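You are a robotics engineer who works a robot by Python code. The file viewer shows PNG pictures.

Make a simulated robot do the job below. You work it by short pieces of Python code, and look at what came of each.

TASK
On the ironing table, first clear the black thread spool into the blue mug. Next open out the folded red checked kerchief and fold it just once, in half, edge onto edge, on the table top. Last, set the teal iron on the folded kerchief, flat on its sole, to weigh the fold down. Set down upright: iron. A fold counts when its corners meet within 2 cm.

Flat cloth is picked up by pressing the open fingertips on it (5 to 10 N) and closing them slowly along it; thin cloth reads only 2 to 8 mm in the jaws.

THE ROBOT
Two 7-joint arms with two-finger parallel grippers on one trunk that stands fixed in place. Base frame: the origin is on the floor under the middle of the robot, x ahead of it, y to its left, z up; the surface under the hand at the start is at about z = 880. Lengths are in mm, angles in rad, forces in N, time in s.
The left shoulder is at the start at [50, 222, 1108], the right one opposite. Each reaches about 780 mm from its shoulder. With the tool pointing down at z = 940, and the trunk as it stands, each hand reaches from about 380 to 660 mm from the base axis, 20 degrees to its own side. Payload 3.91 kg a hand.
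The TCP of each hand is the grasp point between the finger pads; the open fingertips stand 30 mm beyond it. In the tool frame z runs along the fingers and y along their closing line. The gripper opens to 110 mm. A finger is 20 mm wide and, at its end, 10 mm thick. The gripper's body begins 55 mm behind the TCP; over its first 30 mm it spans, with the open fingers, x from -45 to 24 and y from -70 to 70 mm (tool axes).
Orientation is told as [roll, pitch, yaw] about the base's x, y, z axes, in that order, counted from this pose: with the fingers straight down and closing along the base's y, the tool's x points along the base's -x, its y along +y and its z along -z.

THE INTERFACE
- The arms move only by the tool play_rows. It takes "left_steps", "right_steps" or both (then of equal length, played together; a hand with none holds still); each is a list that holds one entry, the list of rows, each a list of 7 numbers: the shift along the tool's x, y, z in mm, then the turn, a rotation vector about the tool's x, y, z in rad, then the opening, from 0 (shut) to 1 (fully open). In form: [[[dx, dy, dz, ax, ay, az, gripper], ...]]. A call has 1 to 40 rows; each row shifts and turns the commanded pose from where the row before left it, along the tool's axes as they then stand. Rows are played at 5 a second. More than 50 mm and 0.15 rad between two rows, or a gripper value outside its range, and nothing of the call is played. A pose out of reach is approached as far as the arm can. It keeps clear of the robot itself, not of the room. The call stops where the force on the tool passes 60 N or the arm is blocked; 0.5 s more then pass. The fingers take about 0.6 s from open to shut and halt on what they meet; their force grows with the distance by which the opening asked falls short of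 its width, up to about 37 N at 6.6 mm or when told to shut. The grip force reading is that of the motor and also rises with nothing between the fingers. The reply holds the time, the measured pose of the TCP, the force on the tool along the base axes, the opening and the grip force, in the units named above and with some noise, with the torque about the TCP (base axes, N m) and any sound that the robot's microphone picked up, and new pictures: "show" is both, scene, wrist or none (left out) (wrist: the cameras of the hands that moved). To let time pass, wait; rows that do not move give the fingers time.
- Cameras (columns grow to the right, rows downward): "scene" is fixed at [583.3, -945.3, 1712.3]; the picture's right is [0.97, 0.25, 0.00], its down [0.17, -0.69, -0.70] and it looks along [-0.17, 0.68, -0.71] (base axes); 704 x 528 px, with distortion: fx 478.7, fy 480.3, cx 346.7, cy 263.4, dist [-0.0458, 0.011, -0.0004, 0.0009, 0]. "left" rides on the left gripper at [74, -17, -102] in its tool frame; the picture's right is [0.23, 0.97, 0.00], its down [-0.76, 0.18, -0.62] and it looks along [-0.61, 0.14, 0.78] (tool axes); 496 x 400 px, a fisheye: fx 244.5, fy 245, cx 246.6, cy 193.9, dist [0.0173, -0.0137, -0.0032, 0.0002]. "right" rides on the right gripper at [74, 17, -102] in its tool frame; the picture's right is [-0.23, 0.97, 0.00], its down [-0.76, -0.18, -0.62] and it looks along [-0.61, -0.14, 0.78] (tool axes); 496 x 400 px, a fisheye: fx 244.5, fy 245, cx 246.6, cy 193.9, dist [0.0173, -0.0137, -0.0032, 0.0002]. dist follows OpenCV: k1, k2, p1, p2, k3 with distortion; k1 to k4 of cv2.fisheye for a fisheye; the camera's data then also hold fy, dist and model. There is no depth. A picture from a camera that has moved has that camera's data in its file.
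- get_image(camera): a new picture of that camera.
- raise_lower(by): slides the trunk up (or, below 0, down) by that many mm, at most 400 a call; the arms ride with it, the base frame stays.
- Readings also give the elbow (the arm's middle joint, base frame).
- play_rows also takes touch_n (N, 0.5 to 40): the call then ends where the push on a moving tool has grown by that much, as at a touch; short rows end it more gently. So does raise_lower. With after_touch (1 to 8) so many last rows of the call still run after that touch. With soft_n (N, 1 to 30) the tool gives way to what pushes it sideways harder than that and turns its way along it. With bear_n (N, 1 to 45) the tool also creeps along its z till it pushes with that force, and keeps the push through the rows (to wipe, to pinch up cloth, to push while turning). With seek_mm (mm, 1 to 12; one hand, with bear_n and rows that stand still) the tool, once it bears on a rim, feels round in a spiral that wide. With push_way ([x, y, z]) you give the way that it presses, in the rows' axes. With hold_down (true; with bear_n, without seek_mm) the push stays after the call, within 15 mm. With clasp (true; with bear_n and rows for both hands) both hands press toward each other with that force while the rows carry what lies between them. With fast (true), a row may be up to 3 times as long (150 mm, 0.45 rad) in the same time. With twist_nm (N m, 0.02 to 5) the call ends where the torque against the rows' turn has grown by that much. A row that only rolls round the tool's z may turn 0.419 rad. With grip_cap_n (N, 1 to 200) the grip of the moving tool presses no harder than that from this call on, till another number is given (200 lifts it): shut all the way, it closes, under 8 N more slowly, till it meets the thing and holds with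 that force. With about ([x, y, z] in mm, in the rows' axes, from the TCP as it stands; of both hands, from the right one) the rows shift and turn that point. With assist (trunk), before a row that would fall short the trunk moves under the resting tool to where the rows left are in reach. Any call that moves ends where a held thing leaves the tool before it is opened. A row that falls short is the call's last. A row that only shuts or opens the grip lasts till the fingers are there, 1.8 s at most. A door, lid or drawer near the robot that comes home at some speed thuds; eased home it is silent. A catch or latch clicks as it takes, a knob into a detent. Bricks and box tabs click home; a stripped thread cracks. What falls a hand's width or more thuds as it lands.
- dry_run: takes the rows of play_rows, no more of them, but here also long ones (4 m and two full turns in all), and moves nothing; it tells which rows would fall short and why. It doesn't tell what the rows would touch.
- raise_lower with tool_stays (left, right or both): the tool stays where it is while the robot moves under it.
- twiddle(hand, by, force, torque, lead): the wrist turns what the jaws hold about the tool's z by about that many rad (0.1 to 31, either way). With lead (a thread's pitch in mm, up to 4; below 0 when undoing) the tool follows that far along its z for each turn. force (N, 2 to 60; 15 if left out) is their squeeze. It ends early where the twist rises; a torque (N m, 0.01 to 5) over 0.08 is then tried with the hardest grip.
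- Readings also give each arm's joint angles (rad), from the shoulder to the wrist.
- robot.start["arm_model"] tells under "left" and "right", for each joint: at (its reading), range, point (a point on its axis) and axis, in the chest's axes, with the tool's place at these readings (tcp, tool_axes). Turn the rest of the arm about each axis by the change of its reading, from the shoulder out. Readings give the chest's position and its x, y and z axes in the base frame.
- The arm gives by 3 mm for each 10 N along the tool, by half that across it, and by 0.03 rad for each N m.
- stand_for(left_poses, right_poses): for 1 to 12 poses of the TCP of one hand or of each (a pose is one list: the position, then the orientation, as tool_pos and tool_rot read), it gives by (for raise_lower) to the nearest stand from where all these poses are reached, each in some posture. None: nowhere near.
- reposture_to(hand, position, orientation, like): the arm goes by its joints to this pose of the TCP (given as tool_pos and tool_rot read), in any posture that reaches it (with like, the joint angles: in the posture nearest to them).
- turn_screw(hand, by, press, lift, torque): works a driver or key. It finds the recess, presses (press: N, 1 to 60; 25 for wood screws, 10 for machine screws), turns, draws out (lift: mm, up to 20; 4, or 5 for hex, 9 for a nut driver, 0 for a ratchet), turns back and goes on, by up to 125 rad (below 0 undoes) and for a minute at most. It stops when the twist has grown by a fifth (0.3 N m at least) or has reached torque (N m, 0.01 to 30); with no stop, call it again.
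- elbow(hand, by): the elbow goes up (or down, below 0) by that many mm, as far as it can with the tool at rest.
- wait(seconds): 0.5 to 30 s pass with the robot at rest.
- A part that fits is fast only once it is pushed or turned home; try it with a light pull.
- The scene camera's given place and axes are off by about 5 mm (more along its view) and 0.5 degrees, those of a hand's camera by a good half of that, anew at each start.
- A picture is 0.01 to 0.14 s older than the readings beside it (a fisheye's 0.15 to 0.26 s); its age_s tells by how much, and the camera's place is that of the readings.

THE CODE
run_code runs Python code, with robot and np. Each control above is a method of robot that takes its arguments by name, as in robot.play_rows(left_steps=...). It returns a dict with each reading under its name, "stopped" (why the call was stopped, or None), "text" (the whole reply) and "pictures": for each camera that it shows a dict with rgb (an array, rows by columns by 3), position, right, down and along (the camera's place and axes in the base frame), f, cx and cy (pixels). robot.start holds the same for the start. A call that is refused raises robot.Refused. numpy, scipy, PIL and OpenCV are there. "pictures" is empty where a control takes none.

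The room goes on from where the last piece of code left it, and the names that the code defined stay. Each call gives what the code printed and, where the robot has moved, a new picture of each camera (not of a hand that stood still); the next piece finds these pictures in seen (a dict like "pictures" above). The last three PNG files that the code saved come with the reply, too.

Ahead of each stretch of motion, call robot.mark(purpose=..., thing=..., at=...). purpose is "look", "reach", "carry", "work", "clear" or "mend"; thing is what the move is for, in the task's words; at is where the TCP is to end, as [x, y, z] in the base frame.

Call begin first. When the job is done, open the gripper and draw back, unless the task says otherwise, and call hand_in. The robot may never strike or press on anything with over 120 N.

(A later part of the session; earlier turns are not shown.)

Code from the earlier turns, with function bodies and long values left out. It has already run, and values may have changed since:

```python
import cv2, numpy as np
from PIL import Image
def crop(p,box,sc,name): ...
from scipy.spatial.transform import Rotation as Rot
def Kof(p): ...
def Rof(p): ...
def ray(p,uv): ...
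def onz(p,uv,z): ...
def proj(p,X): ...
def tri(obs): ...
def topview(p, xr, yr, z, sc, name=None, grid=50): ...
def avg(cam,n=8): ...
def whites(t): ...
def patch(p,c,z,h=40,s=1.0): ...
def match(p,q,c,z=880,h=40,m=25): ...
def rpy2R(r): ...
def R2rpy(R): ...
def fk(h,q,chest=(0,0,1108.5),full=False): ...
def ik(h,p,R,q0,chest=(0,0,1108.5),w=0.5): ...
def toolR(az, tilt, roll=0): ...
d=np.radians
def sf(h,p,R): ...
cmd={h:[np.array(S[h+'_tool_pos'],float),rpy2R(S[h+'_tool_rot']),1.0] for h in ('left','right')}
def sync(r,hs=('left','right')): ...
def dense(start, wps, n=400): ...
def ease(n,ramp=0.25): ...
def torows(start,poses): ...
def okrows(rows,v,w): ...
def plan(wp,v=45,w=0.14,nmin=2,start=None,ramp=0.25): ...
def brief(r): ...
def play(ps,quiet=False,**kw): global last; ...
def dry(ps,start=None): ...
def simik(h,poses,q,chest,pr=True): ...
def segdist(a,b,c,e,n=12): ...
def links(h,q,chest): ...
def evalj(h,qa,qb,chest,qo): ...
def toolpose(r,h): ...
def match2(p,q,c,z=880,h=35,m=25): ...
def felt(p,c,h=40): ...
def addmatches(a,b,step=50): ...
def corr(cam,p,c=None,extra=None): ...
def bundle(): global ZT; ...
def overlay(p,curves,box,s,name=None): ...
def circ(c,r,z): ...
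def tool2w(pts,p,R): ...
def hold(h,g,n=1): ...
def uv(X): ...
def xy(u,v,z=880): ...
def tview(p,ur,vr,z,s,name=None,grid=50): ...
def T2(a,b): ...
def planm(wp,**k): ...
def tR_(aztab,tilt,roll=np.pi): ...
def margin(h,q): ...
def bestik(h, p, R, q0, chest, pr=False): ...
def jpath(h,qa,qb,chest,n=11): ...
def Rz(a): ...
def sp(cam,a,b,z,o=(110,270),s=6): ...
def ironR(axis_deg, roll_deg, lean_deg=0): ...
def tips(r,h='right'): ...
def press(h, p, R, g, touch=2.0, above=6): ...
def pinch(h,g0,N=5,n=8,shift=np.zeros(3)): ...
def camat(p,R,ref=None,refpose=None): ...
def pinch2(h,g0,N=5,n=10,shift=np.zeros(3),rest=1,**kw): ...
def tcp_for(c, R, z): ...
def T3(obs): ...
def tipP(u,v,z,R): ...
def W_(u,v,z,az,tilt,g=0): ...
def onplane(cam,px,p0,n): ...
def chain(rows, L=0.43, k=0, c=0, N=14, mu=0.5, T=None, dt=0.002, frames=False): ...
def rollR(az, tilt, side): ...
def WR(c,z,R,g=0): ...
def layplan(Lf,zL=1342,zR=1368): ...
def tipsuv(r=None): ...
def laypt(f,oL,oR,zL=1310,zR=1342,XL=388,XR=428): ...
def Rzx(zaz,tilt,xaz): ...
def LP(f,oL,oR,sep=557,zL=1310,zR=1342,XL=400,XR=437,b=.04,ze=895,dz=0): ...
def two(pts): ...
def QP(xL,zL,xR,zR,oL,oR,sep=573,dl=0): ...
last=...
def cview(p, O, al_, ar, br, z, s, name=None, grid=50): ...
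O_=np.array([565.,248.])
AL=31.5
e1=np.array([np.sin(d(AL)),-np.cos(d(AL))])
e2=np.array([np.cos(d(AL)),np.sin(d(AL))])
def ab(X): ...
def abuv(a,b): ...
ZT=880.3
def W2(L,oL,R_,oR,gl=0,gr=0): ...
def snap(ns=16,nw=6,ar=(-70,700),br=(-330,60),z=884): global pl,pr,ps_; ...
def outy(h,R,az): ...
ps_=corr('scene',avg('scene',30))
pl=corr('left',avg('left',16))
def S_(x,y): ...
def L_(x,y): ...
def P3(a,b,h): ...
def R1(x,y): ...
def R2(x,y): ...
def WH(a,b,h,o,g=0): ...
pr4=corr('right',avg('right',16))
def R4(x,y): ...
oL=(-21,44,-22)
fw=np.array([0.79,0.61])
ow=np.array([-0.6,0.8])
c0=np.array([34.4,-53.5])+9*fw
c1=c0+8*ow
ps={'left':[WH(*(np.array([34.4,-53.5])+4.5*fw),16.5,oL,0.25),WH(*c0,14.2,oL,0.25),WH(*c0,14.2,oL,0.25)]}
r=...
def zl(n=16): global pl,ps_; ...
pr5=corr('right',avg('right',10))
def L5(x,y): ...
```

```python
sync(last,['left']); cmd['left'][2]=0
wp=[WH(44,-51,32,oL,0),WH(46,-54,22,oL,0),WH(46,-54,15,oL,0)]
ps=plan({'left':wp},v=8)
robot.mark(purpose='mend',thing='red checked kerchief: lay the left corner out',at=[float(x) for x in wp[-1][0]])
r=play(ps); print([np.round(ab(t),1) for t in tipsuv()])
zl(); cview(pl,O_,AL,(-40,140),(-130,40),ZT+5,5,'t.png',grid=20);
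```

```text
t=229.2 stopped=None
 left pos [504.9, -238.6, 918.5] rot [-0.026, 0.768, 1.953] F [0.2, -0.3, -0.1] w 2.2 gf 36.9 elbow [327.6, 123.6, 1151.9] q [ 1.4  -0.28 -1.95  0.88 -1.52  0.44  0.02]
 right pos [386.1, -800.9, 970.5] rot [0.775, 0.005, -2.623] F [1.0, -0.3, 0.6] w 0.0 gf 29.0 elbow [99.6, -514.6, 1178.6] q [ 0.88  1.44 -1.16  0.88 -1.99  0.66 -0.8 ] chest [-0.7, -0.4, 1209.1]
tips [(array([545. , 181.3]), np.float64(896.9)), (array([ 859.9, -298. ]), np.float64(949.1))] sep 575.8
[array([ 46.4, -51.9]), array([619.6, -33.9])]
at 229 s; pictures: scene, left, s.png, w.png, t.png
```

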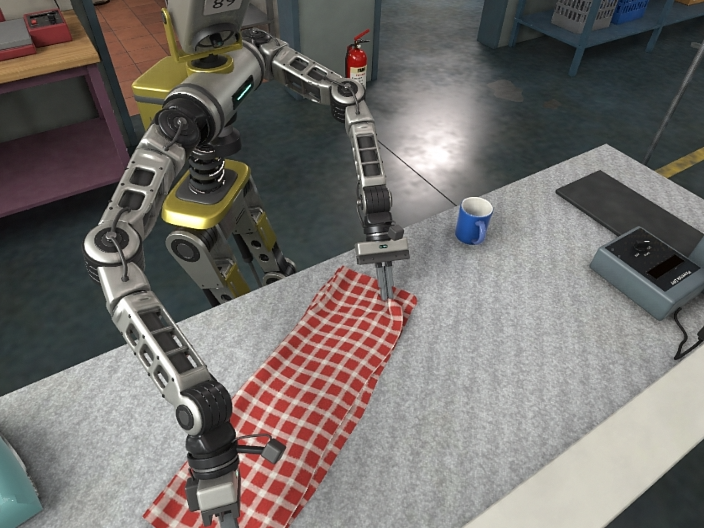

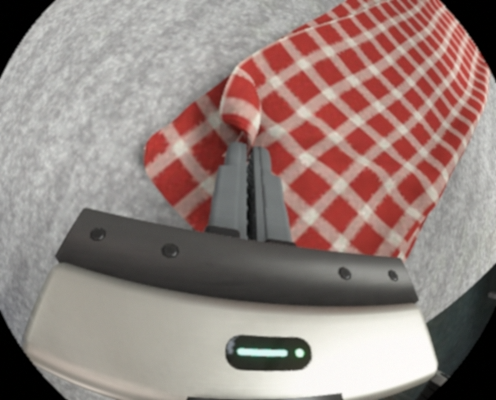

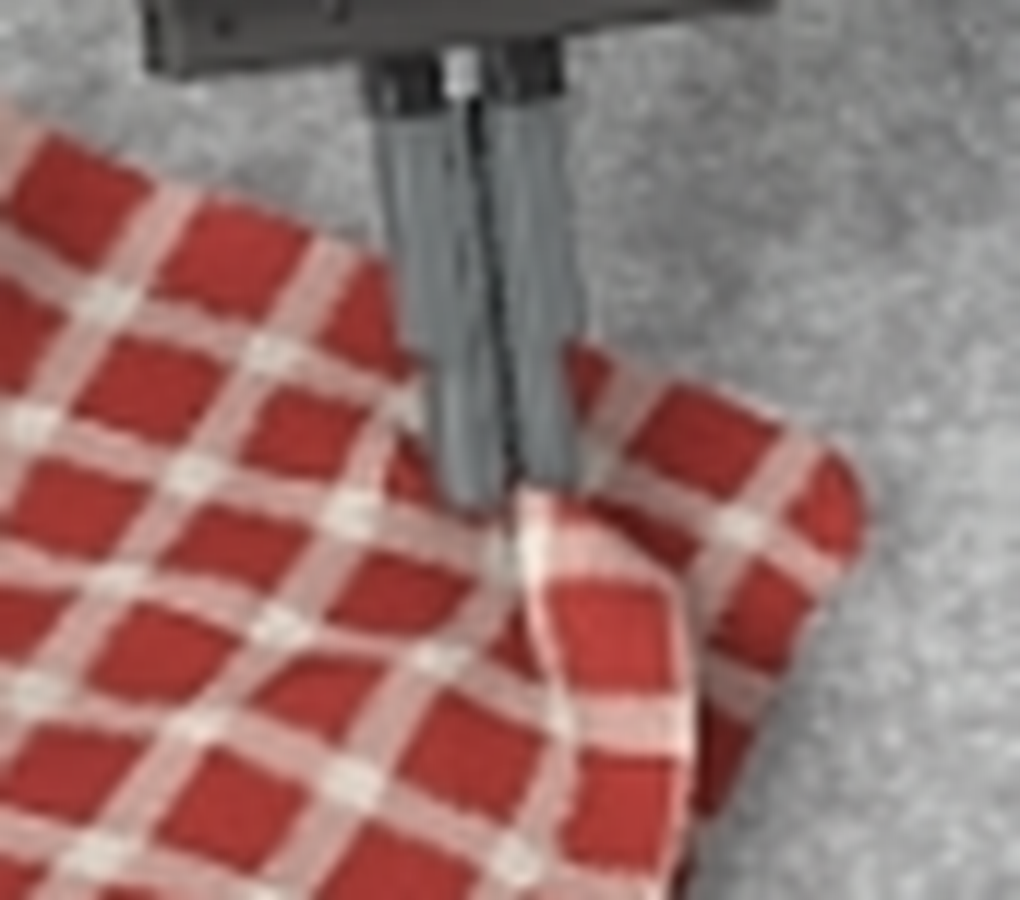

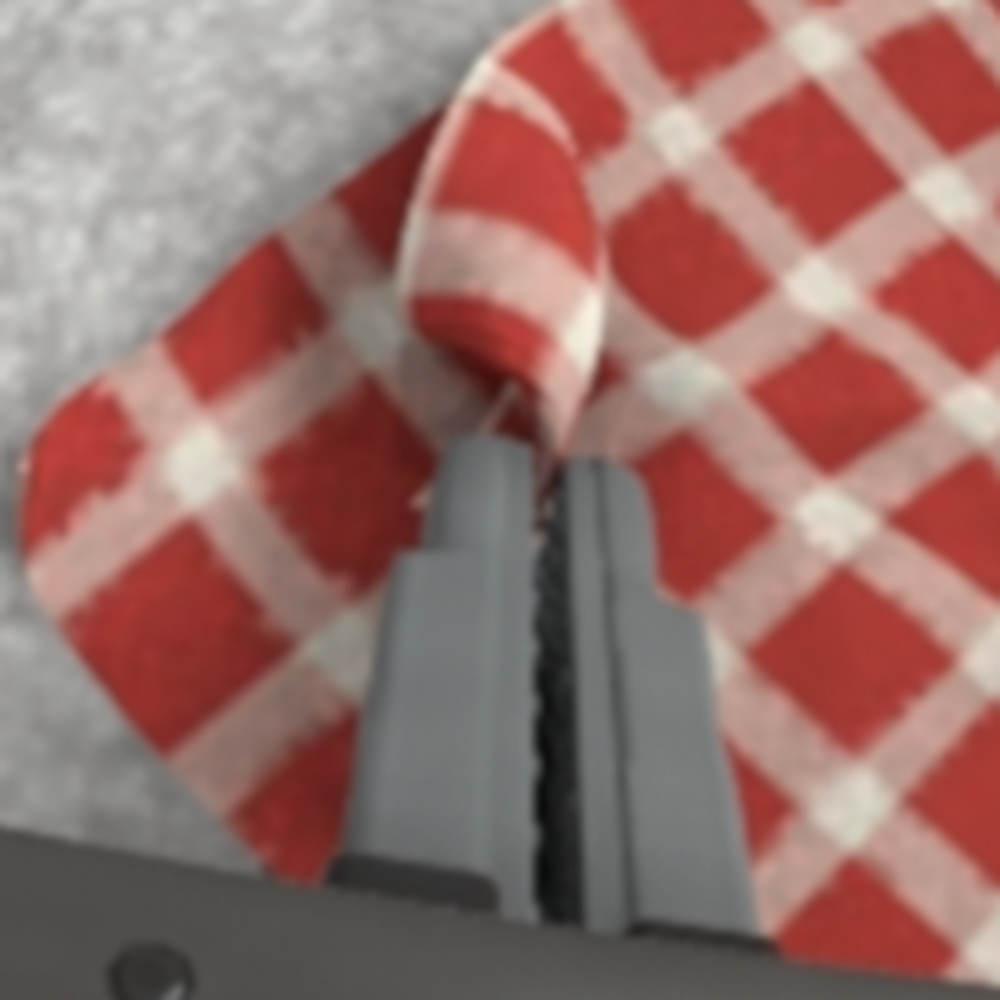

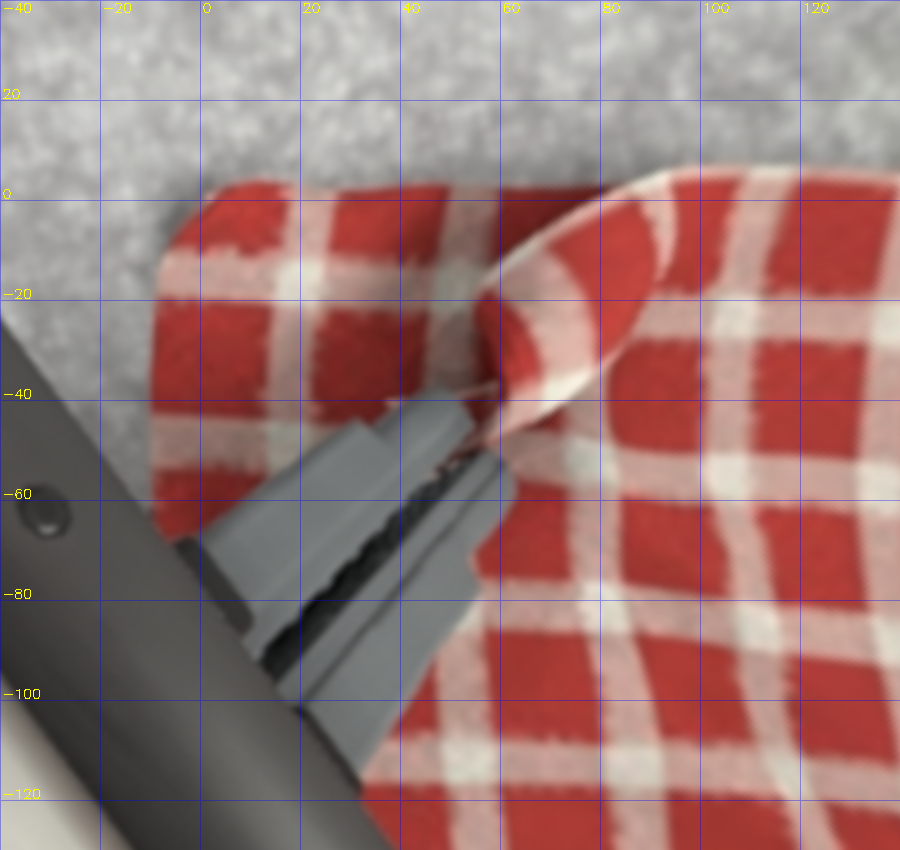

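```python
robot.mark(purpose='mend',thing='red checked kerchief: spread the left corner onto its mate',at=[float(x) for x in WH(38,-41,11,oL)[0]])
p,R,_=cmd['left']
r=play({'left':[(p-[0,0,k],R,0) for k in (1.5,3,4.5,6,7.5,9)]},touch_n=2.0); print([np.round(ab(t),1) for t in tipsuv()])
cmd['left'][2]=0
yo=outy('left',R,68); yo[2]=0; yo/=np.linalg.norm(yo)
def spread(w0,w1,n,frac=0.5,N=4):
    p,R,_=cmd['left']; p=p.copy(); poses=[]
    for w in np.linspace(w0,w1,n+1)[1:]: poses+=[(p+yo*frac*(w-w0),R,w/110)]*2
    r=play({'left':poses},bear_n=N,push_way=[float(x) for x in R.T@[0,0,-1]]); sync(r,['left']); cmd['left'][2]=w1/110; return r
r=spread(2.2,28,6); print([np.round(ab(t),1) for t in tipsuv()]); print([l for l in r['text'].split('\n') if 'force' in l])
zl(); cview(pl,O_,AL,(-40,140),(-130,40),ZT+5,5,'t.png',grid=20);
```

```text
t=230.6 stopped=stopped in row 4 (left hand): the force on the tool changed by as much as was asked; the commanded pose now lies on the row's line, as far along as the tool got
 left pos [503.3, -239.0, 916.5] rot [-0.029, 0.768, 1.954] F [0.0, 0.1, 0.6] w 2.2 gf 36.9 elbow [325.0, 126.4, 1152.8] q [ 1.39 -0.28 -1.95  0.87 -1.53  0.44  0.02]
 right pos [386.1, -800.8, 970.5] rot [0.775, 0.005, -2.623] F [0.0, -0.9, 0.7] w 0.0 gf 28.7 elbow [99.6, -514.6, 1178.6] q [ 0.88  1.44 -1.16  0.88 -1.99  0.66 -0.8 ] chest [-0.8, -0.4, 1209.1]
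tips [(array([544.2, 180. ]), np.float64(894.9)), (array([ 859.8, -297.9]), np.float64(949.1))] sep 575.3
[array([ 47.1, -53.2]), array([619.5, -33.9])]
t=233.1 stopped=None
 left pos [514.4, -234.1, 909.8] rot [-0.022, 0.776, 1.955] F [-0.6, -0.3, 4.2] w 28.2 gf 0.2 elbow [322.9, 124.7, 1141.9] q [ 1.35 -0.27 -1.9   0.81 -1.48  0.45 -0.11]
 right pos [385.9, -800.8, 970.6] rot [0.775, 0.005, -2.623] F [0.5, -0.1, -0.9] w 0.0 gf 28.8 elbow [99.6, -514.6, 1178.6] q [ 0.88  1.44 -1.16  0.88 -1.99  0.66 -0.8 ] chest [-1.1, -0.3, 1209.1]
tips [(array([548.7, 191.1]), np.float64(888.4)), (array([ 859.7, -298.1]), np.float64(949.2))] sep 582.8
[array([ 40. , -43.6]), array([619.6, -34.1])]
['left_wrist_force: [-0.6, -0.3, 4.2]', 'left_grip_force: 0.2', 'right_wrist_force: [0.5, -0.1, -0.9]', 'right_grip_force: 28.8']
at 233 s; pictures: scene, left, s.png, w.png, t.png
```

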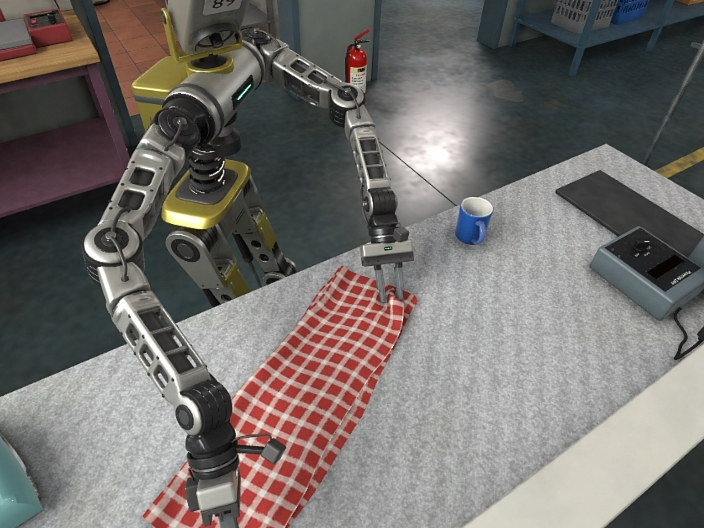

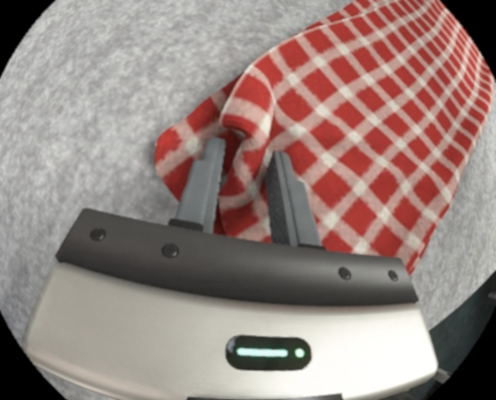

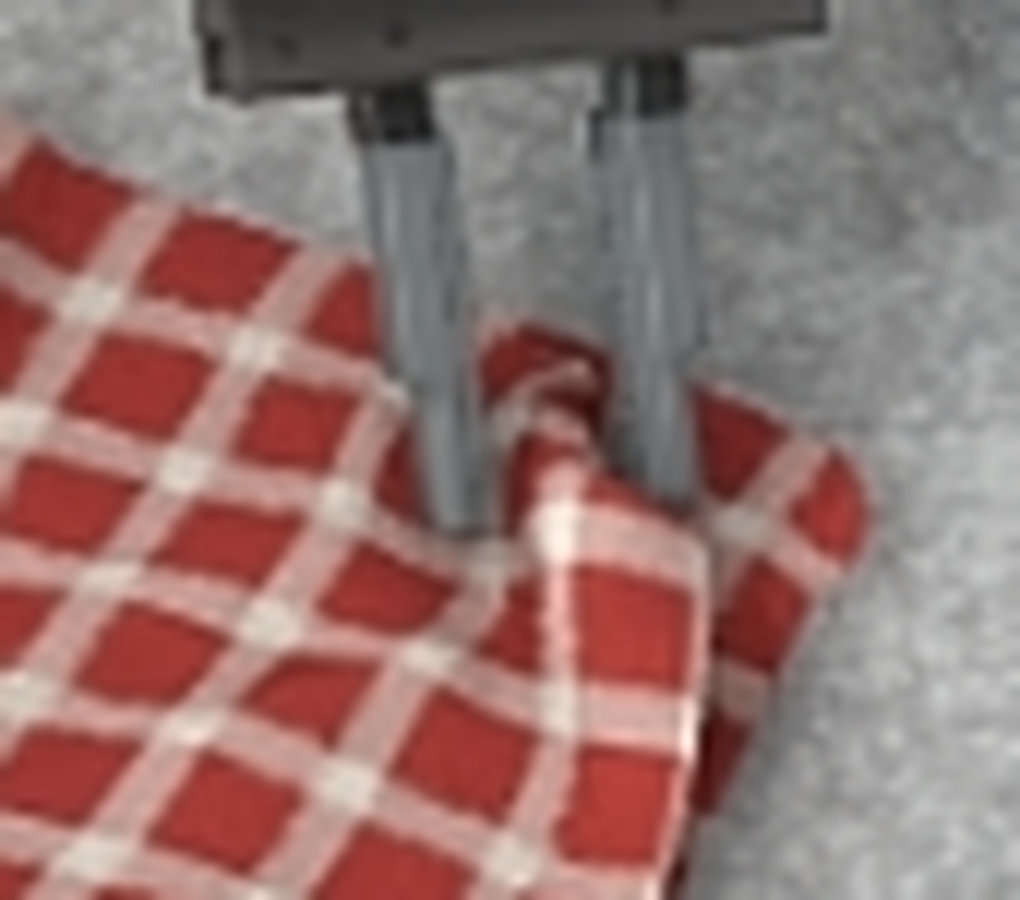

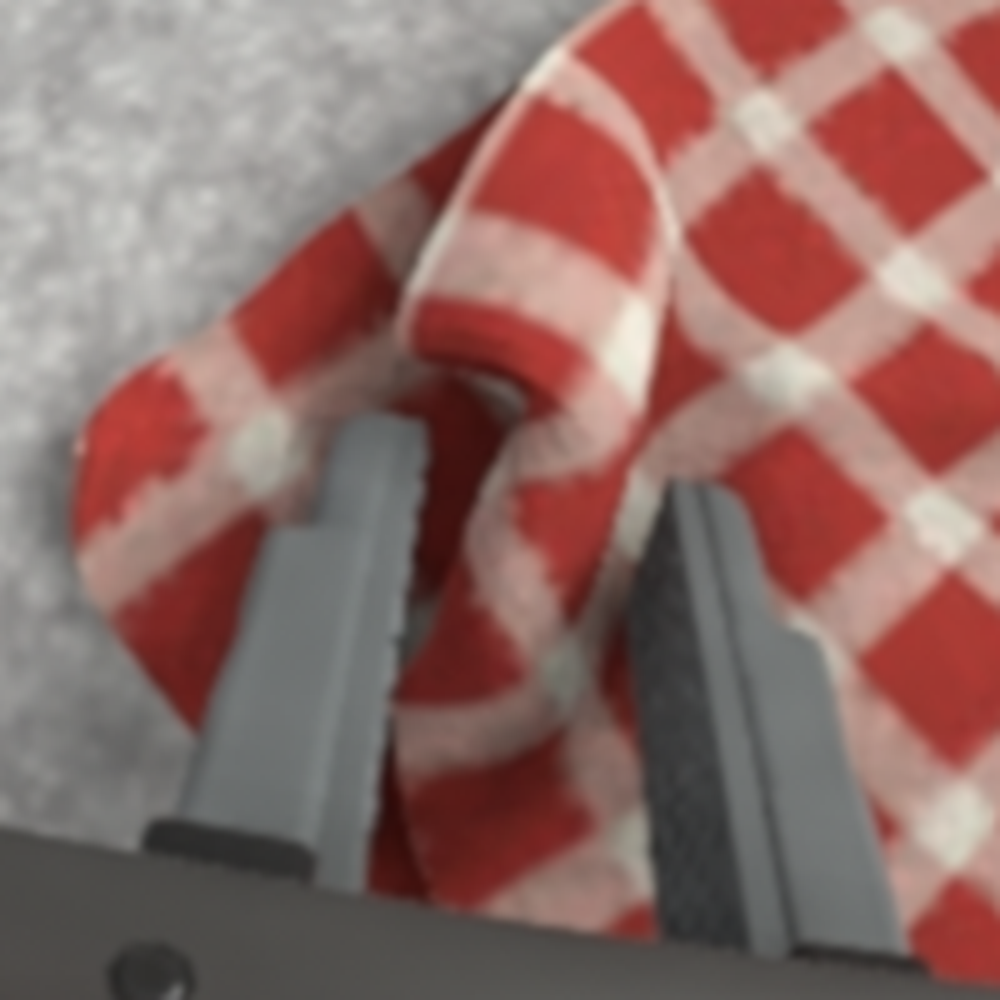

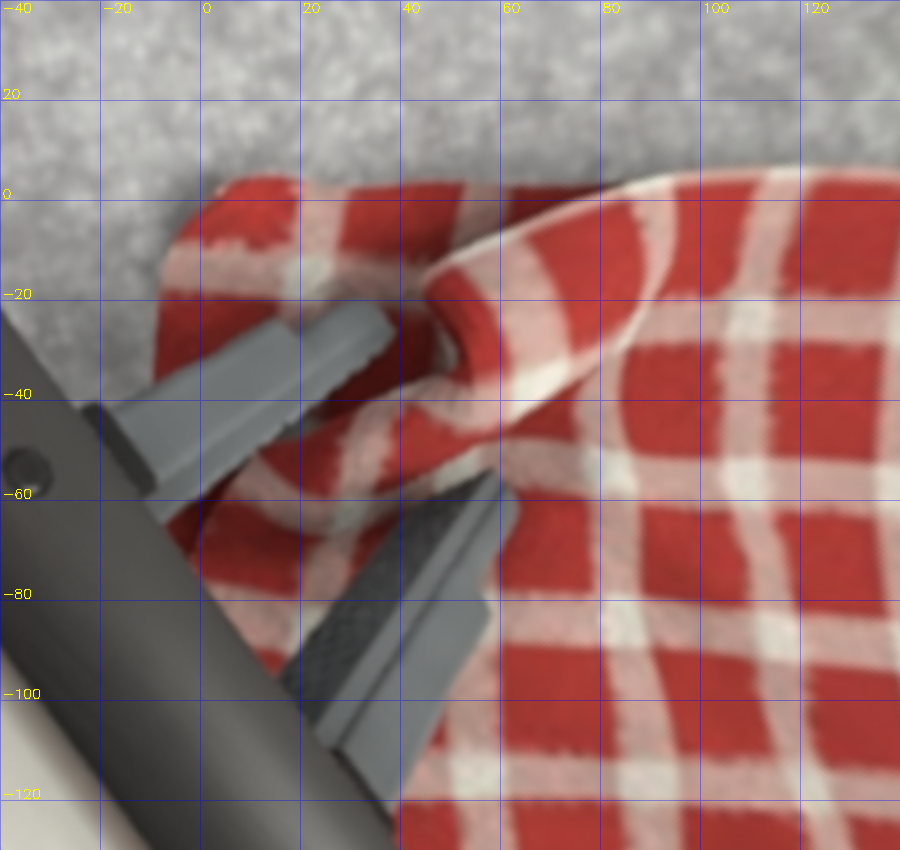

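```python
ps_=corr('scene',avg('scene',40)); pl=corr('left',avg('left',20))
crop(ps_,(372,275,422,320),20,'s.png'); crop(pl,(195,95,305,245),7,'w.png')
im=np.array(Image.open('w.png')).astype(float); im=255*(im/255)**0.6; Image.fromarray(im.astype(np.uint8)).save('w.png')
im=np.array(Image.open('s.png')).astype(float); im=255*(im/255)**0.7; Image.fromarray(im.astype(np.uint8)).save('s.png')
```

```text
at 233 s; pictures: w.png, s.png
```

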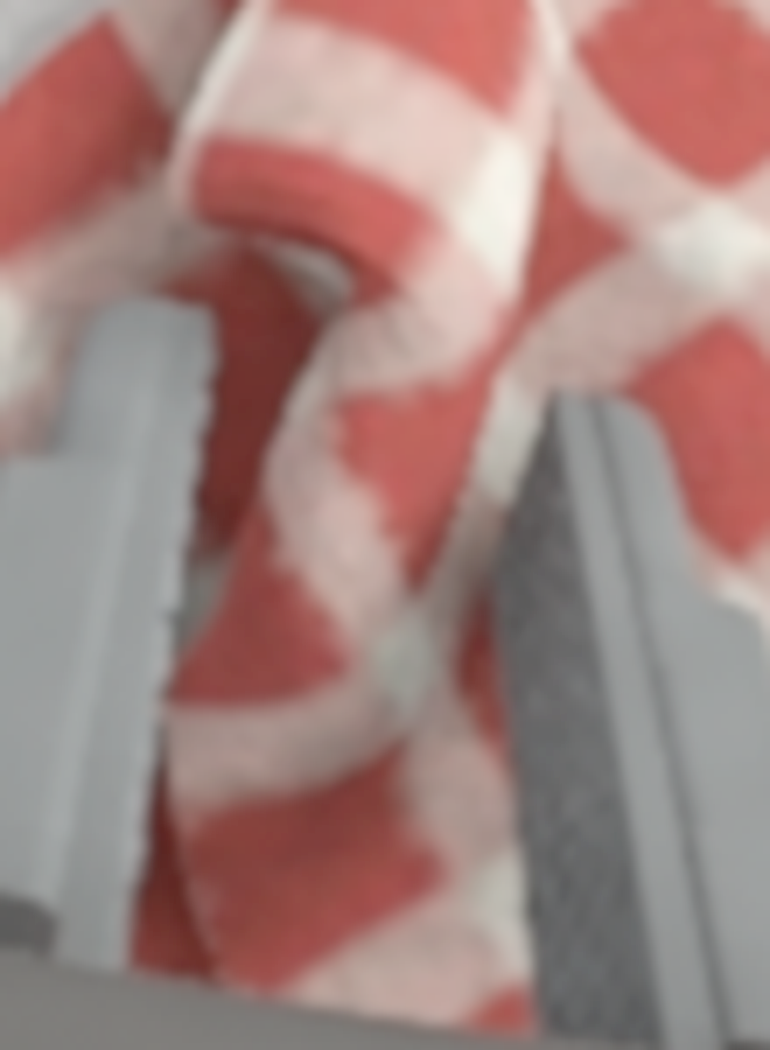

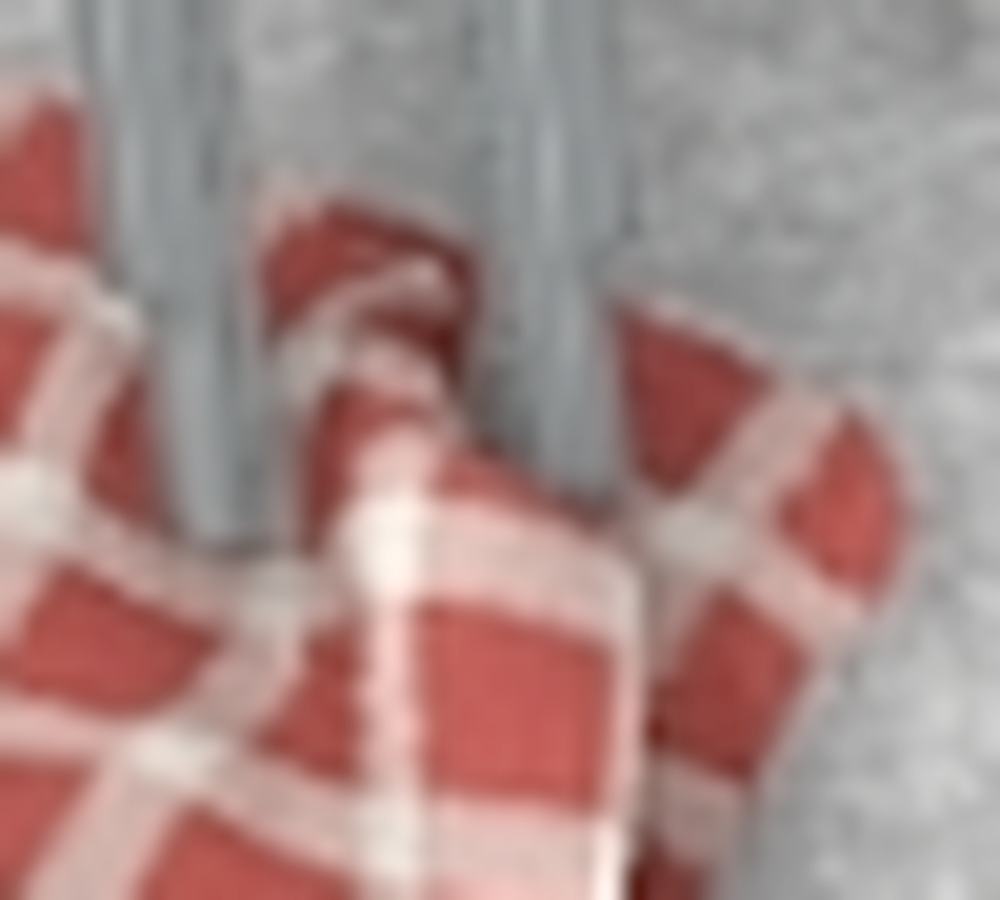

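```python
def S20(x,y): return (x/20+372-.5,y/20+275-.5)
def L7(x,y): return (x/7+195-.5,y/7+95-.5)
pts={'T13S2':((392,540),(495,205)),'T13S1':((435,410),(295,440)),'T12edge':((435,270),(172,760)),'T12S1':((315,355),(402,668)),'T12S2':((280,598),(510,430)),'T12S3':((165,758),(715,250)),
     'hemS2':((635,600),(205,85)),'T11S1':((112,312),(505,900)),'T11edge':((275,200),(245,1010)),'T13 mid':((395,460),(430,335))}
for k,(s1,l1) in pts.items():
    X,res=tri([(ps_,S20(*s1)),(pl,L7(*l1))]); print(k,np.round(ab(X),1),'h %.1f'%(X[2]-ZT),np.round(res,1))
p,R=toolpose(last,'left')
for y in (-14.1-5,14.1+5):
    for x in (-10,10):
        X=p+R@[x,y,30]; print(x,y,np.round(ab(X),1),round(X[2]-ZT,1))
print('cam',ab(pl['position']),pl['position'][2]-ZT)
```

```text
T13S2 [ 57.2 -39.7] h 27.7 [0.2 0.2]
T13S1 [ 32.8 -43.6] h 22.0 [1.1 1.1]
T12edge [  7.8 -54.7] h 14.6 [0.2 0.2]
T12S1 [ 27.  -61.8] h 15.8 [0.4 0.4]
T12S2 [ 52.4 -53.6] h 4.9 [0. 0.]
T12S3 [ 80.4 -54.7] h 6.9 [0.4 0.4]
hemS2 [ 48.3 -14.4] h 22.2 [0. 0.]
T11S1 [ 21.9 -86.4] h 3.8 [1.7 1.7]
T11edge [ -2.  -76.6] h 4.7 [1.7 1.7]
T13 mid [ 45.6 -44.2] h 26.5 [0.3 0.3]
-10 -19.1 [ 22.9 -32.4] 1.4
10 -19.1 [ 34.5 -24.1] 15.4
-10 19.1 [ 45.6 -63.2] 0.8
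10 19.1 [ 57.2 -54.9] 14.8
cam [ -0.83871047 -56.45464206] 157.47385738355138
at 233 s; pictures: none, as the robot has not moved
```

```python
sync(last,['left']); cmd['left'][2]=28/110
fw=np.array([0.795,0.607]); ow=np.array([-0.607,0.795])
def FO(f,o,h,g=0,oo=None): return WH(*(f*fw+o*ow),h,oo or oL,g)
t=ab(tipsuv()[0]); print(t@fw,t@ow)
g0=28/110
ps={'left':[FO(5.5,-59,13,g0),FO(8,-59,17.5,g0),FO(11,-59,18,g0),FO(11,-59,18,g0)]}
for k in (0.25,0.5,0.75,1): ps['left']+=[FO(11,-59-4*k,18,g0*(1-k))]
ps['left']+=[FO(11,-63,18,0)]
r=dry(ps)
if 'every row' in r['text']:
    robot.mark(purpose='mend',thing='red checked kerchief: tucked left corner',at=[float(x) for x in ps['left'][-1][0]])
    r=play(ps,grip_cap_n=200); print([np.round(ab(t),1) for t in tipsuv()])
    if 1.0<r['left_width']<4.2:
        wp=[FO(11,-66,32),FO(11,-72,44)]
        r=play(plan({'left':wp},v=10)); print([np.round(ab(t),1) for t in tipsuv()])
zl()
```

```text
tips [(array([548.7, 191.1]), np.float64(888.4)), (array([ 859.7, -298.1]), np.float64(949.2))] sep 582.8
5.331094771766809 -58.98812911430328
9 rows: every row is in reach
t=236.6 stopped=None
 left pos [511.4, -239.2, 918.1] rot [-0.021, 0.763, 1.957] F [0.3, 0.5, -0.4] w 2.5 gf 37.1 elbow [322.4, 117.5, 1148.3] q [ 1.37 -0.29 -1.9   0.81 -1.48  0.48 -0.09]
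 right pos [386.2, -800.9, 970.5] rot [0.775, 0.005, -2.623] F [-0.1, 0.1, 0.5] w 0.0 gf 29.0 elbow [99.6, -514.6, 1178.6] q [ 0.88  1.44 -1.16  0.88 -1.99  0.66 -0.8 ] chest [-0.7, -0.4, 1209.1]
tips [(array([549.9, 185.5]), np.float64(896.4)), (array([ 859.9, -297.9]), np.float64(949.1))] sep 576.7
[array([ 45.5, -45.5]), array([619.6, -33.8])]
t=238.0 stopped=None
 left pos [506.1, -243.8, 943.5] rot [-0.021, 0.763, 1.957] F [-0.4, -0.4, -0.4] w 2.5 gf 36.5 elbow [328.2, 122.7, 1165.3] q [ 1.44 -0.28 -1.91  0.88 -1.5   0.5   0.01]
 right pos [386.2, -800.8, 970.5] rot [0.775, 0.005, -2.623] F [-0.3, -0.3, -0.4] w 0.0 gf 29.1 elbow [99.6, -514.6, 1178.6] q [ 0.88  1.44 -1.16  0.88 -1.99  0.66 -0.8 ] chest [-0.6, -0.4, 1209.1]
tips [(array([549.5, 178.5]), np.float64(921.8)), (array([ 859.9, -297.9]), np.float64(949.1))] sep 569.2
[array([ 51.2, -49.6]), array([619.5, -33.8])]
at 238 s; pictures: scene, left, s.png, w.png
```

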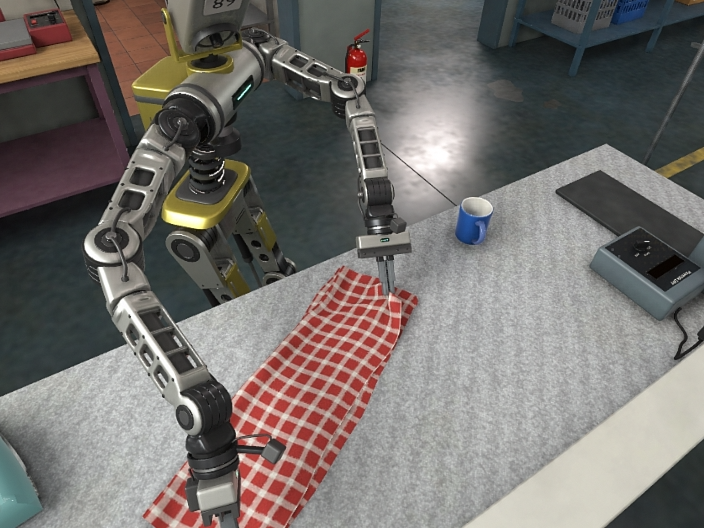

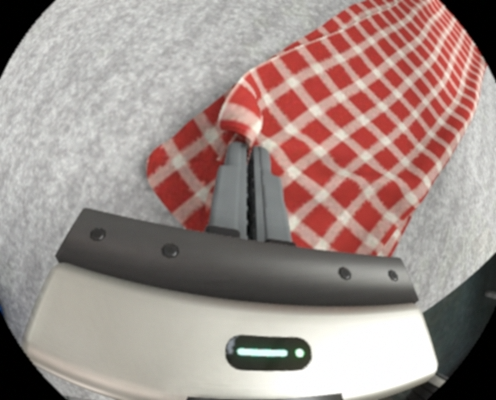

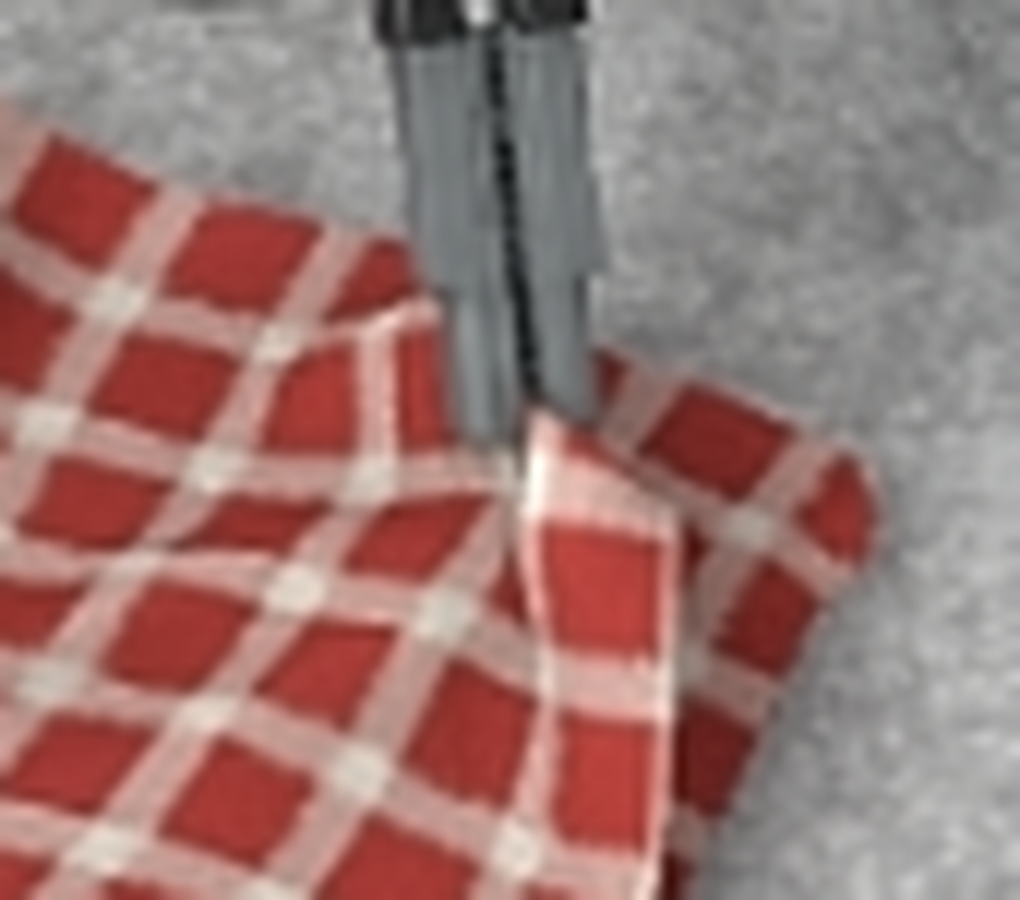

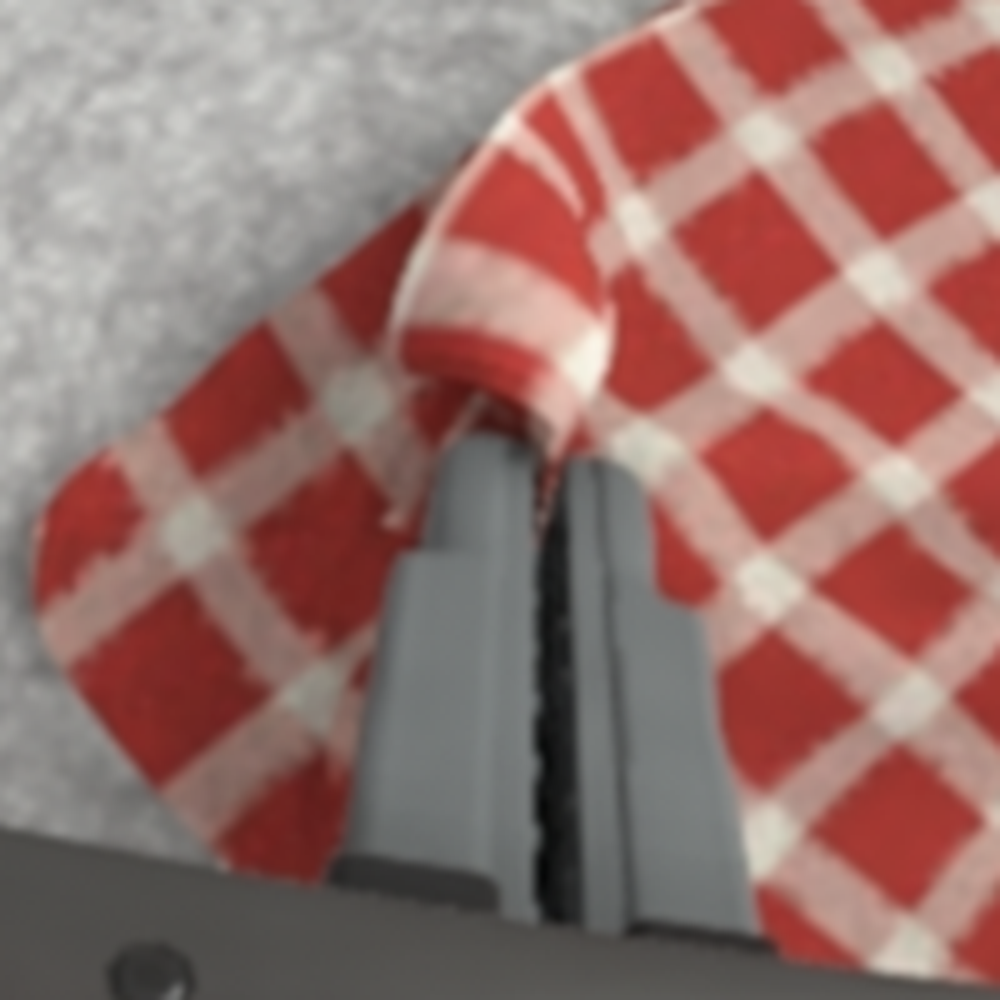

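```python
wp=[FO(11,-72,24),FO(11,-71,11.5)]
robot.mark(purpose='mend',thing='red checked kerchief: spread the left corner onto its mate',at=[float(x) for x in wp[-1][0]])
r=play(plan({'left':wp},v=9)); print([np.round(ab(t),1) for t in tipsuv()])
p,R,_=cmd['left']; PW=[float(x) for x in R.T@[0,0,-1]]
r=play(hold('left',0,6),bear_n=5,push_way=PW); sync(r,['left']); cmd['left'][2]=0
print([np.round(ab(t),1) for t in tipsuv()]); print([l for l in r['text'].split('\n') if 'left' in l and 'force' in l])
p,R=toolpose(last,'left')
for y in (-6,6): X=p+R@[-10,y,30]; print(y,np.round(ab(X),1),round(X[2]-ZT,2))
zl(); cview(pl,O_,AL,(-40,140),(-130,40),ZT+4,5,'t.png',grid=20);
```

```text
t=239.3 stopped=None
 left pos [506.6, -242.7, 912.0] rot [-0.021, 0.771, 1.955] F [-1.7, 0.5, 5.7] w 2.5 gf 36.5 elbow [325.0, 115.4, 1143.1] q [ 1.35 -0.3  -1.91  0.8  -1.49  0.46 -0.07]
 right pos [385.8, -800.8, 970.9] rot [0.775, 0.005, -2.623] F [-0.7, 1.2, -0.4] w 0.0 gf 28.9 elbow [99.6, -514.6, 1178.6] q [ 0.88  1.44 -1.16  0.88 -1.99  0.66 -0.8 ] chest [-0.9, 0.6, 1209.9]
tips [(array([549.2, 179.5]), np.float64(890.5)), (array([ 859.6, -298.2]), np.float64(949.5))] sep 572.7
[array([ 50.1, -49.3]), array([619.6, -34.2])]
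t=240.7 stopped=None
 left pos [506.5, -242.5, 912.1] rot [-0.023, 0.771, 1.955] F [0.2, 0.6, 5.2] w 2.5 gf 36.8 elbow [319.5, 116.8, 1145.7] q [ 1.36 -0.3  -1.92  0.81 -1.5   0.46 -0.06]
 right pos [385.9, -800.7, 970.8] rot [0.775, 0.005, -2.623] F [-1.1, -0.4, 0.7] w 0.0 gf 28.4 elbow [99.6, -514.6, 1178.6] q [ 0.88  1.44 -1.16  0.88 -1.99  0.66 -0.8 ] chest [-0.7, 0.6, 1209.8]
tips [(array([549. , 179.6]), np.float64(890.6)), (array([ 859.6, -298. ]), np.float64(949.4))] sep 572.8
[array([ 49.9, -49.4]), array([619.5, -34.1])]
['left_wrist_force: [0.2, 0.6, 5.2]', 'left_mean force: [-0.41, -0.48, 5.37]', 'left_grip_force: 36.8']
-6 [ 40.5 -48.7] 3.42
6 [ 47.7 -58.4] 3.22
at 241 s; pictures: scene, left, s.png, w.png, t.png
```

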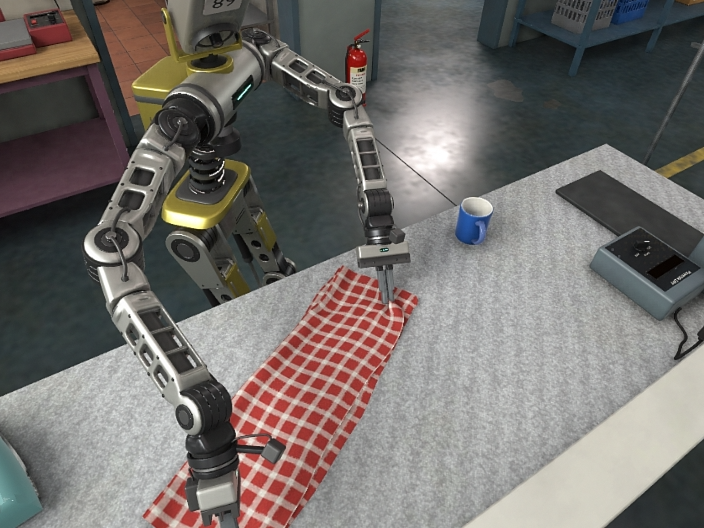

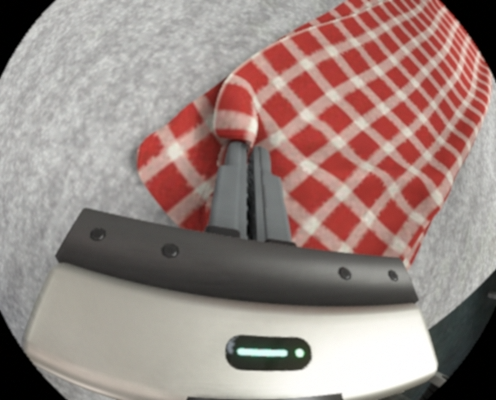

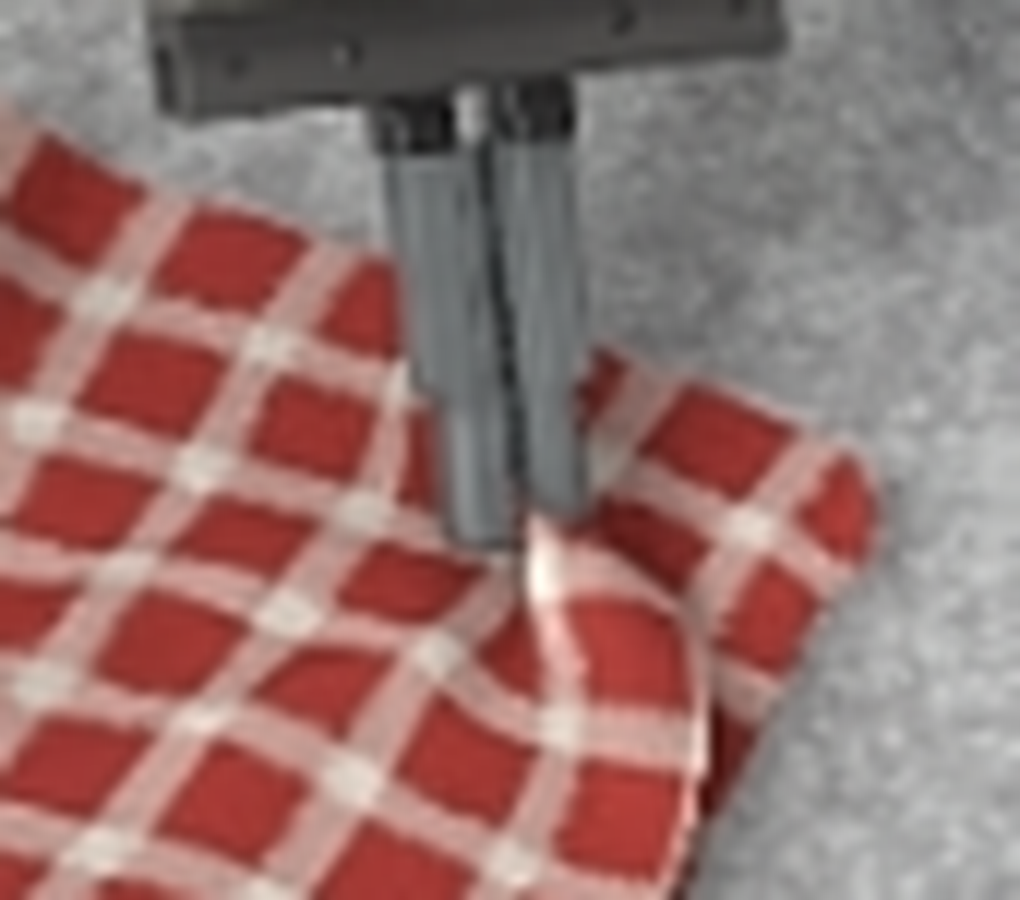

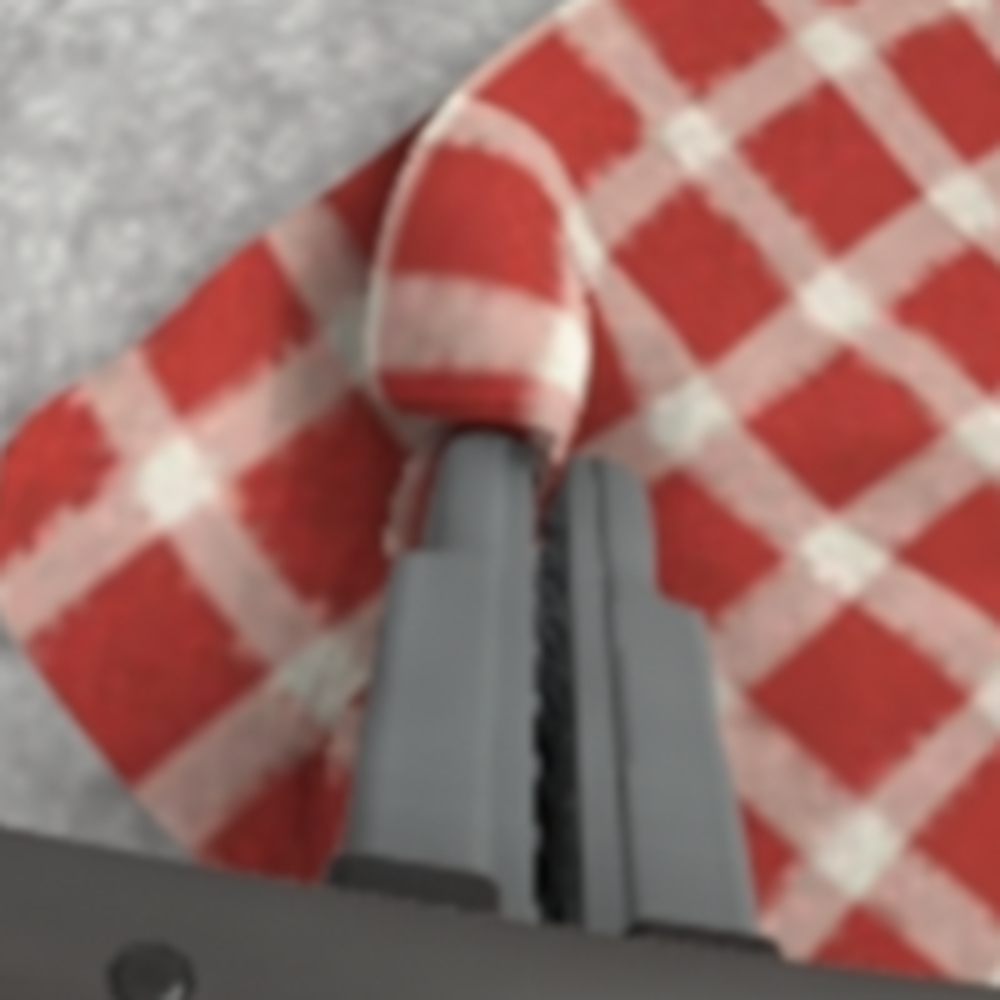

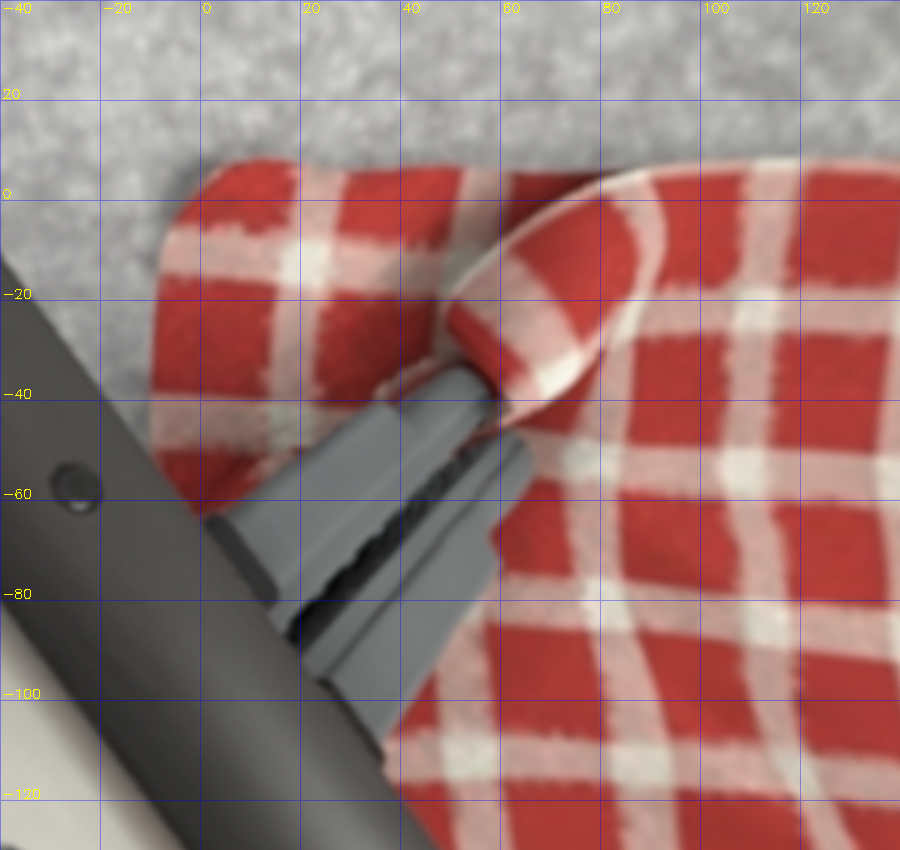

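```python
p,R,_=cmd['left']
ax=xy(*(fw[0]*e1+fw[1]*e2),0)
best=None
for s in (1,-1):
    Rn=Rot.from_rotvec(ax*d(1.6*s)).as_matrix()@R
    if outy('left',Rn,68)[2]<outy('left',R,68)[2]: best=Rn
print(outy('left',R,68)[2],outy('left',best,68)[2])
low=p+R@[-10,0,30]; pn=low-best@[-10,0,30]
r=play({'left':[(pn,best,0)]*2},bear_n=6,push_way=PW); sync(r,['left']); cmd['left'][2]=0
print(outy('left',cmd['left'][1],68)[2])
r=spread(2.5,28,6,N=6); print([np.round(ab(t),1) for t in tipsuv()]); print([l for l in r['text'].split('\n') if 'left' in l and ('force' in l or 'torque' in l)]); print(outy('left',cmd['left'][1],68)[2])
zl(); cview(pl,O_,AL,(-40,140),(-130,40),ZT+4,5,'t.png',grid=20);
```

```text
0.01649447168491558 -0.011433106333751688
t=241.3 stopped=None
 left pos [507.3, -242.1, 914.0] rot [0.019, 0.766, 1.983] F [-0.4, 0.1, 5.4] w 2.5 gf 36.8 elbow [321.1, 115.2, 1138.9] q [ 1.34 -0.3  -1.87  0.78 -1.45  0.49 -0.14]
 right pos [385.8, -800.8, 970.8] rot [0.775, 0.005, -2.623] F [-0.5, 0.1, 0.0] w 0.0 gf 28.8 elbow [99.6, -514.6, 1178.6] q [ 0.88  1.44 -1.16  0.88 -1.99  0.66 -0.8 ] chest [-0.8, 0.6, 1209.8]
-0.013692275884087224
t=243.9 stopped=None
 left pos [520.3, -238.2, 911.8] rot [0.019, 0.768, 1.983] F [-1.9, -1.0, 6.4] w 28.1 gf 0.1 elbow [313.6, 111.6, 1132.5] q [ 1.31 -0.31 -1.83  0.71 -1.41  0.51 -0.24]
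 right pos [385.7, -800.7, 970.9] rot [0.775, 0.005, -2.623] F [1.1, 0.4, -0.3] w 0.0 gf 28.8 elbow [99.6, -514.6, 1178.6] q [ 0.88  1.44 -1.16  0.88 -1.99  0.66 -0.8 ] chest [-1.0, 0.6, 1209.8]
tips [(array([555.4, 191.8]), np.float64(890.2)), (array([ 859.4, -298.2]), np.float64(949.5))] sep 579.7
[array([ 42.9, -37.6]), array([619.5, -34.3])]
['left_wrist_force: [-1.9, -1.0, 6.4]', 'left_ft_torque: [-0.12, -0.03, 0.0]', 'left_grip_force: 0.1']
-0.013665906296784103
at 244 s; pictures: scene, left, s.png, w.png, t.png
```

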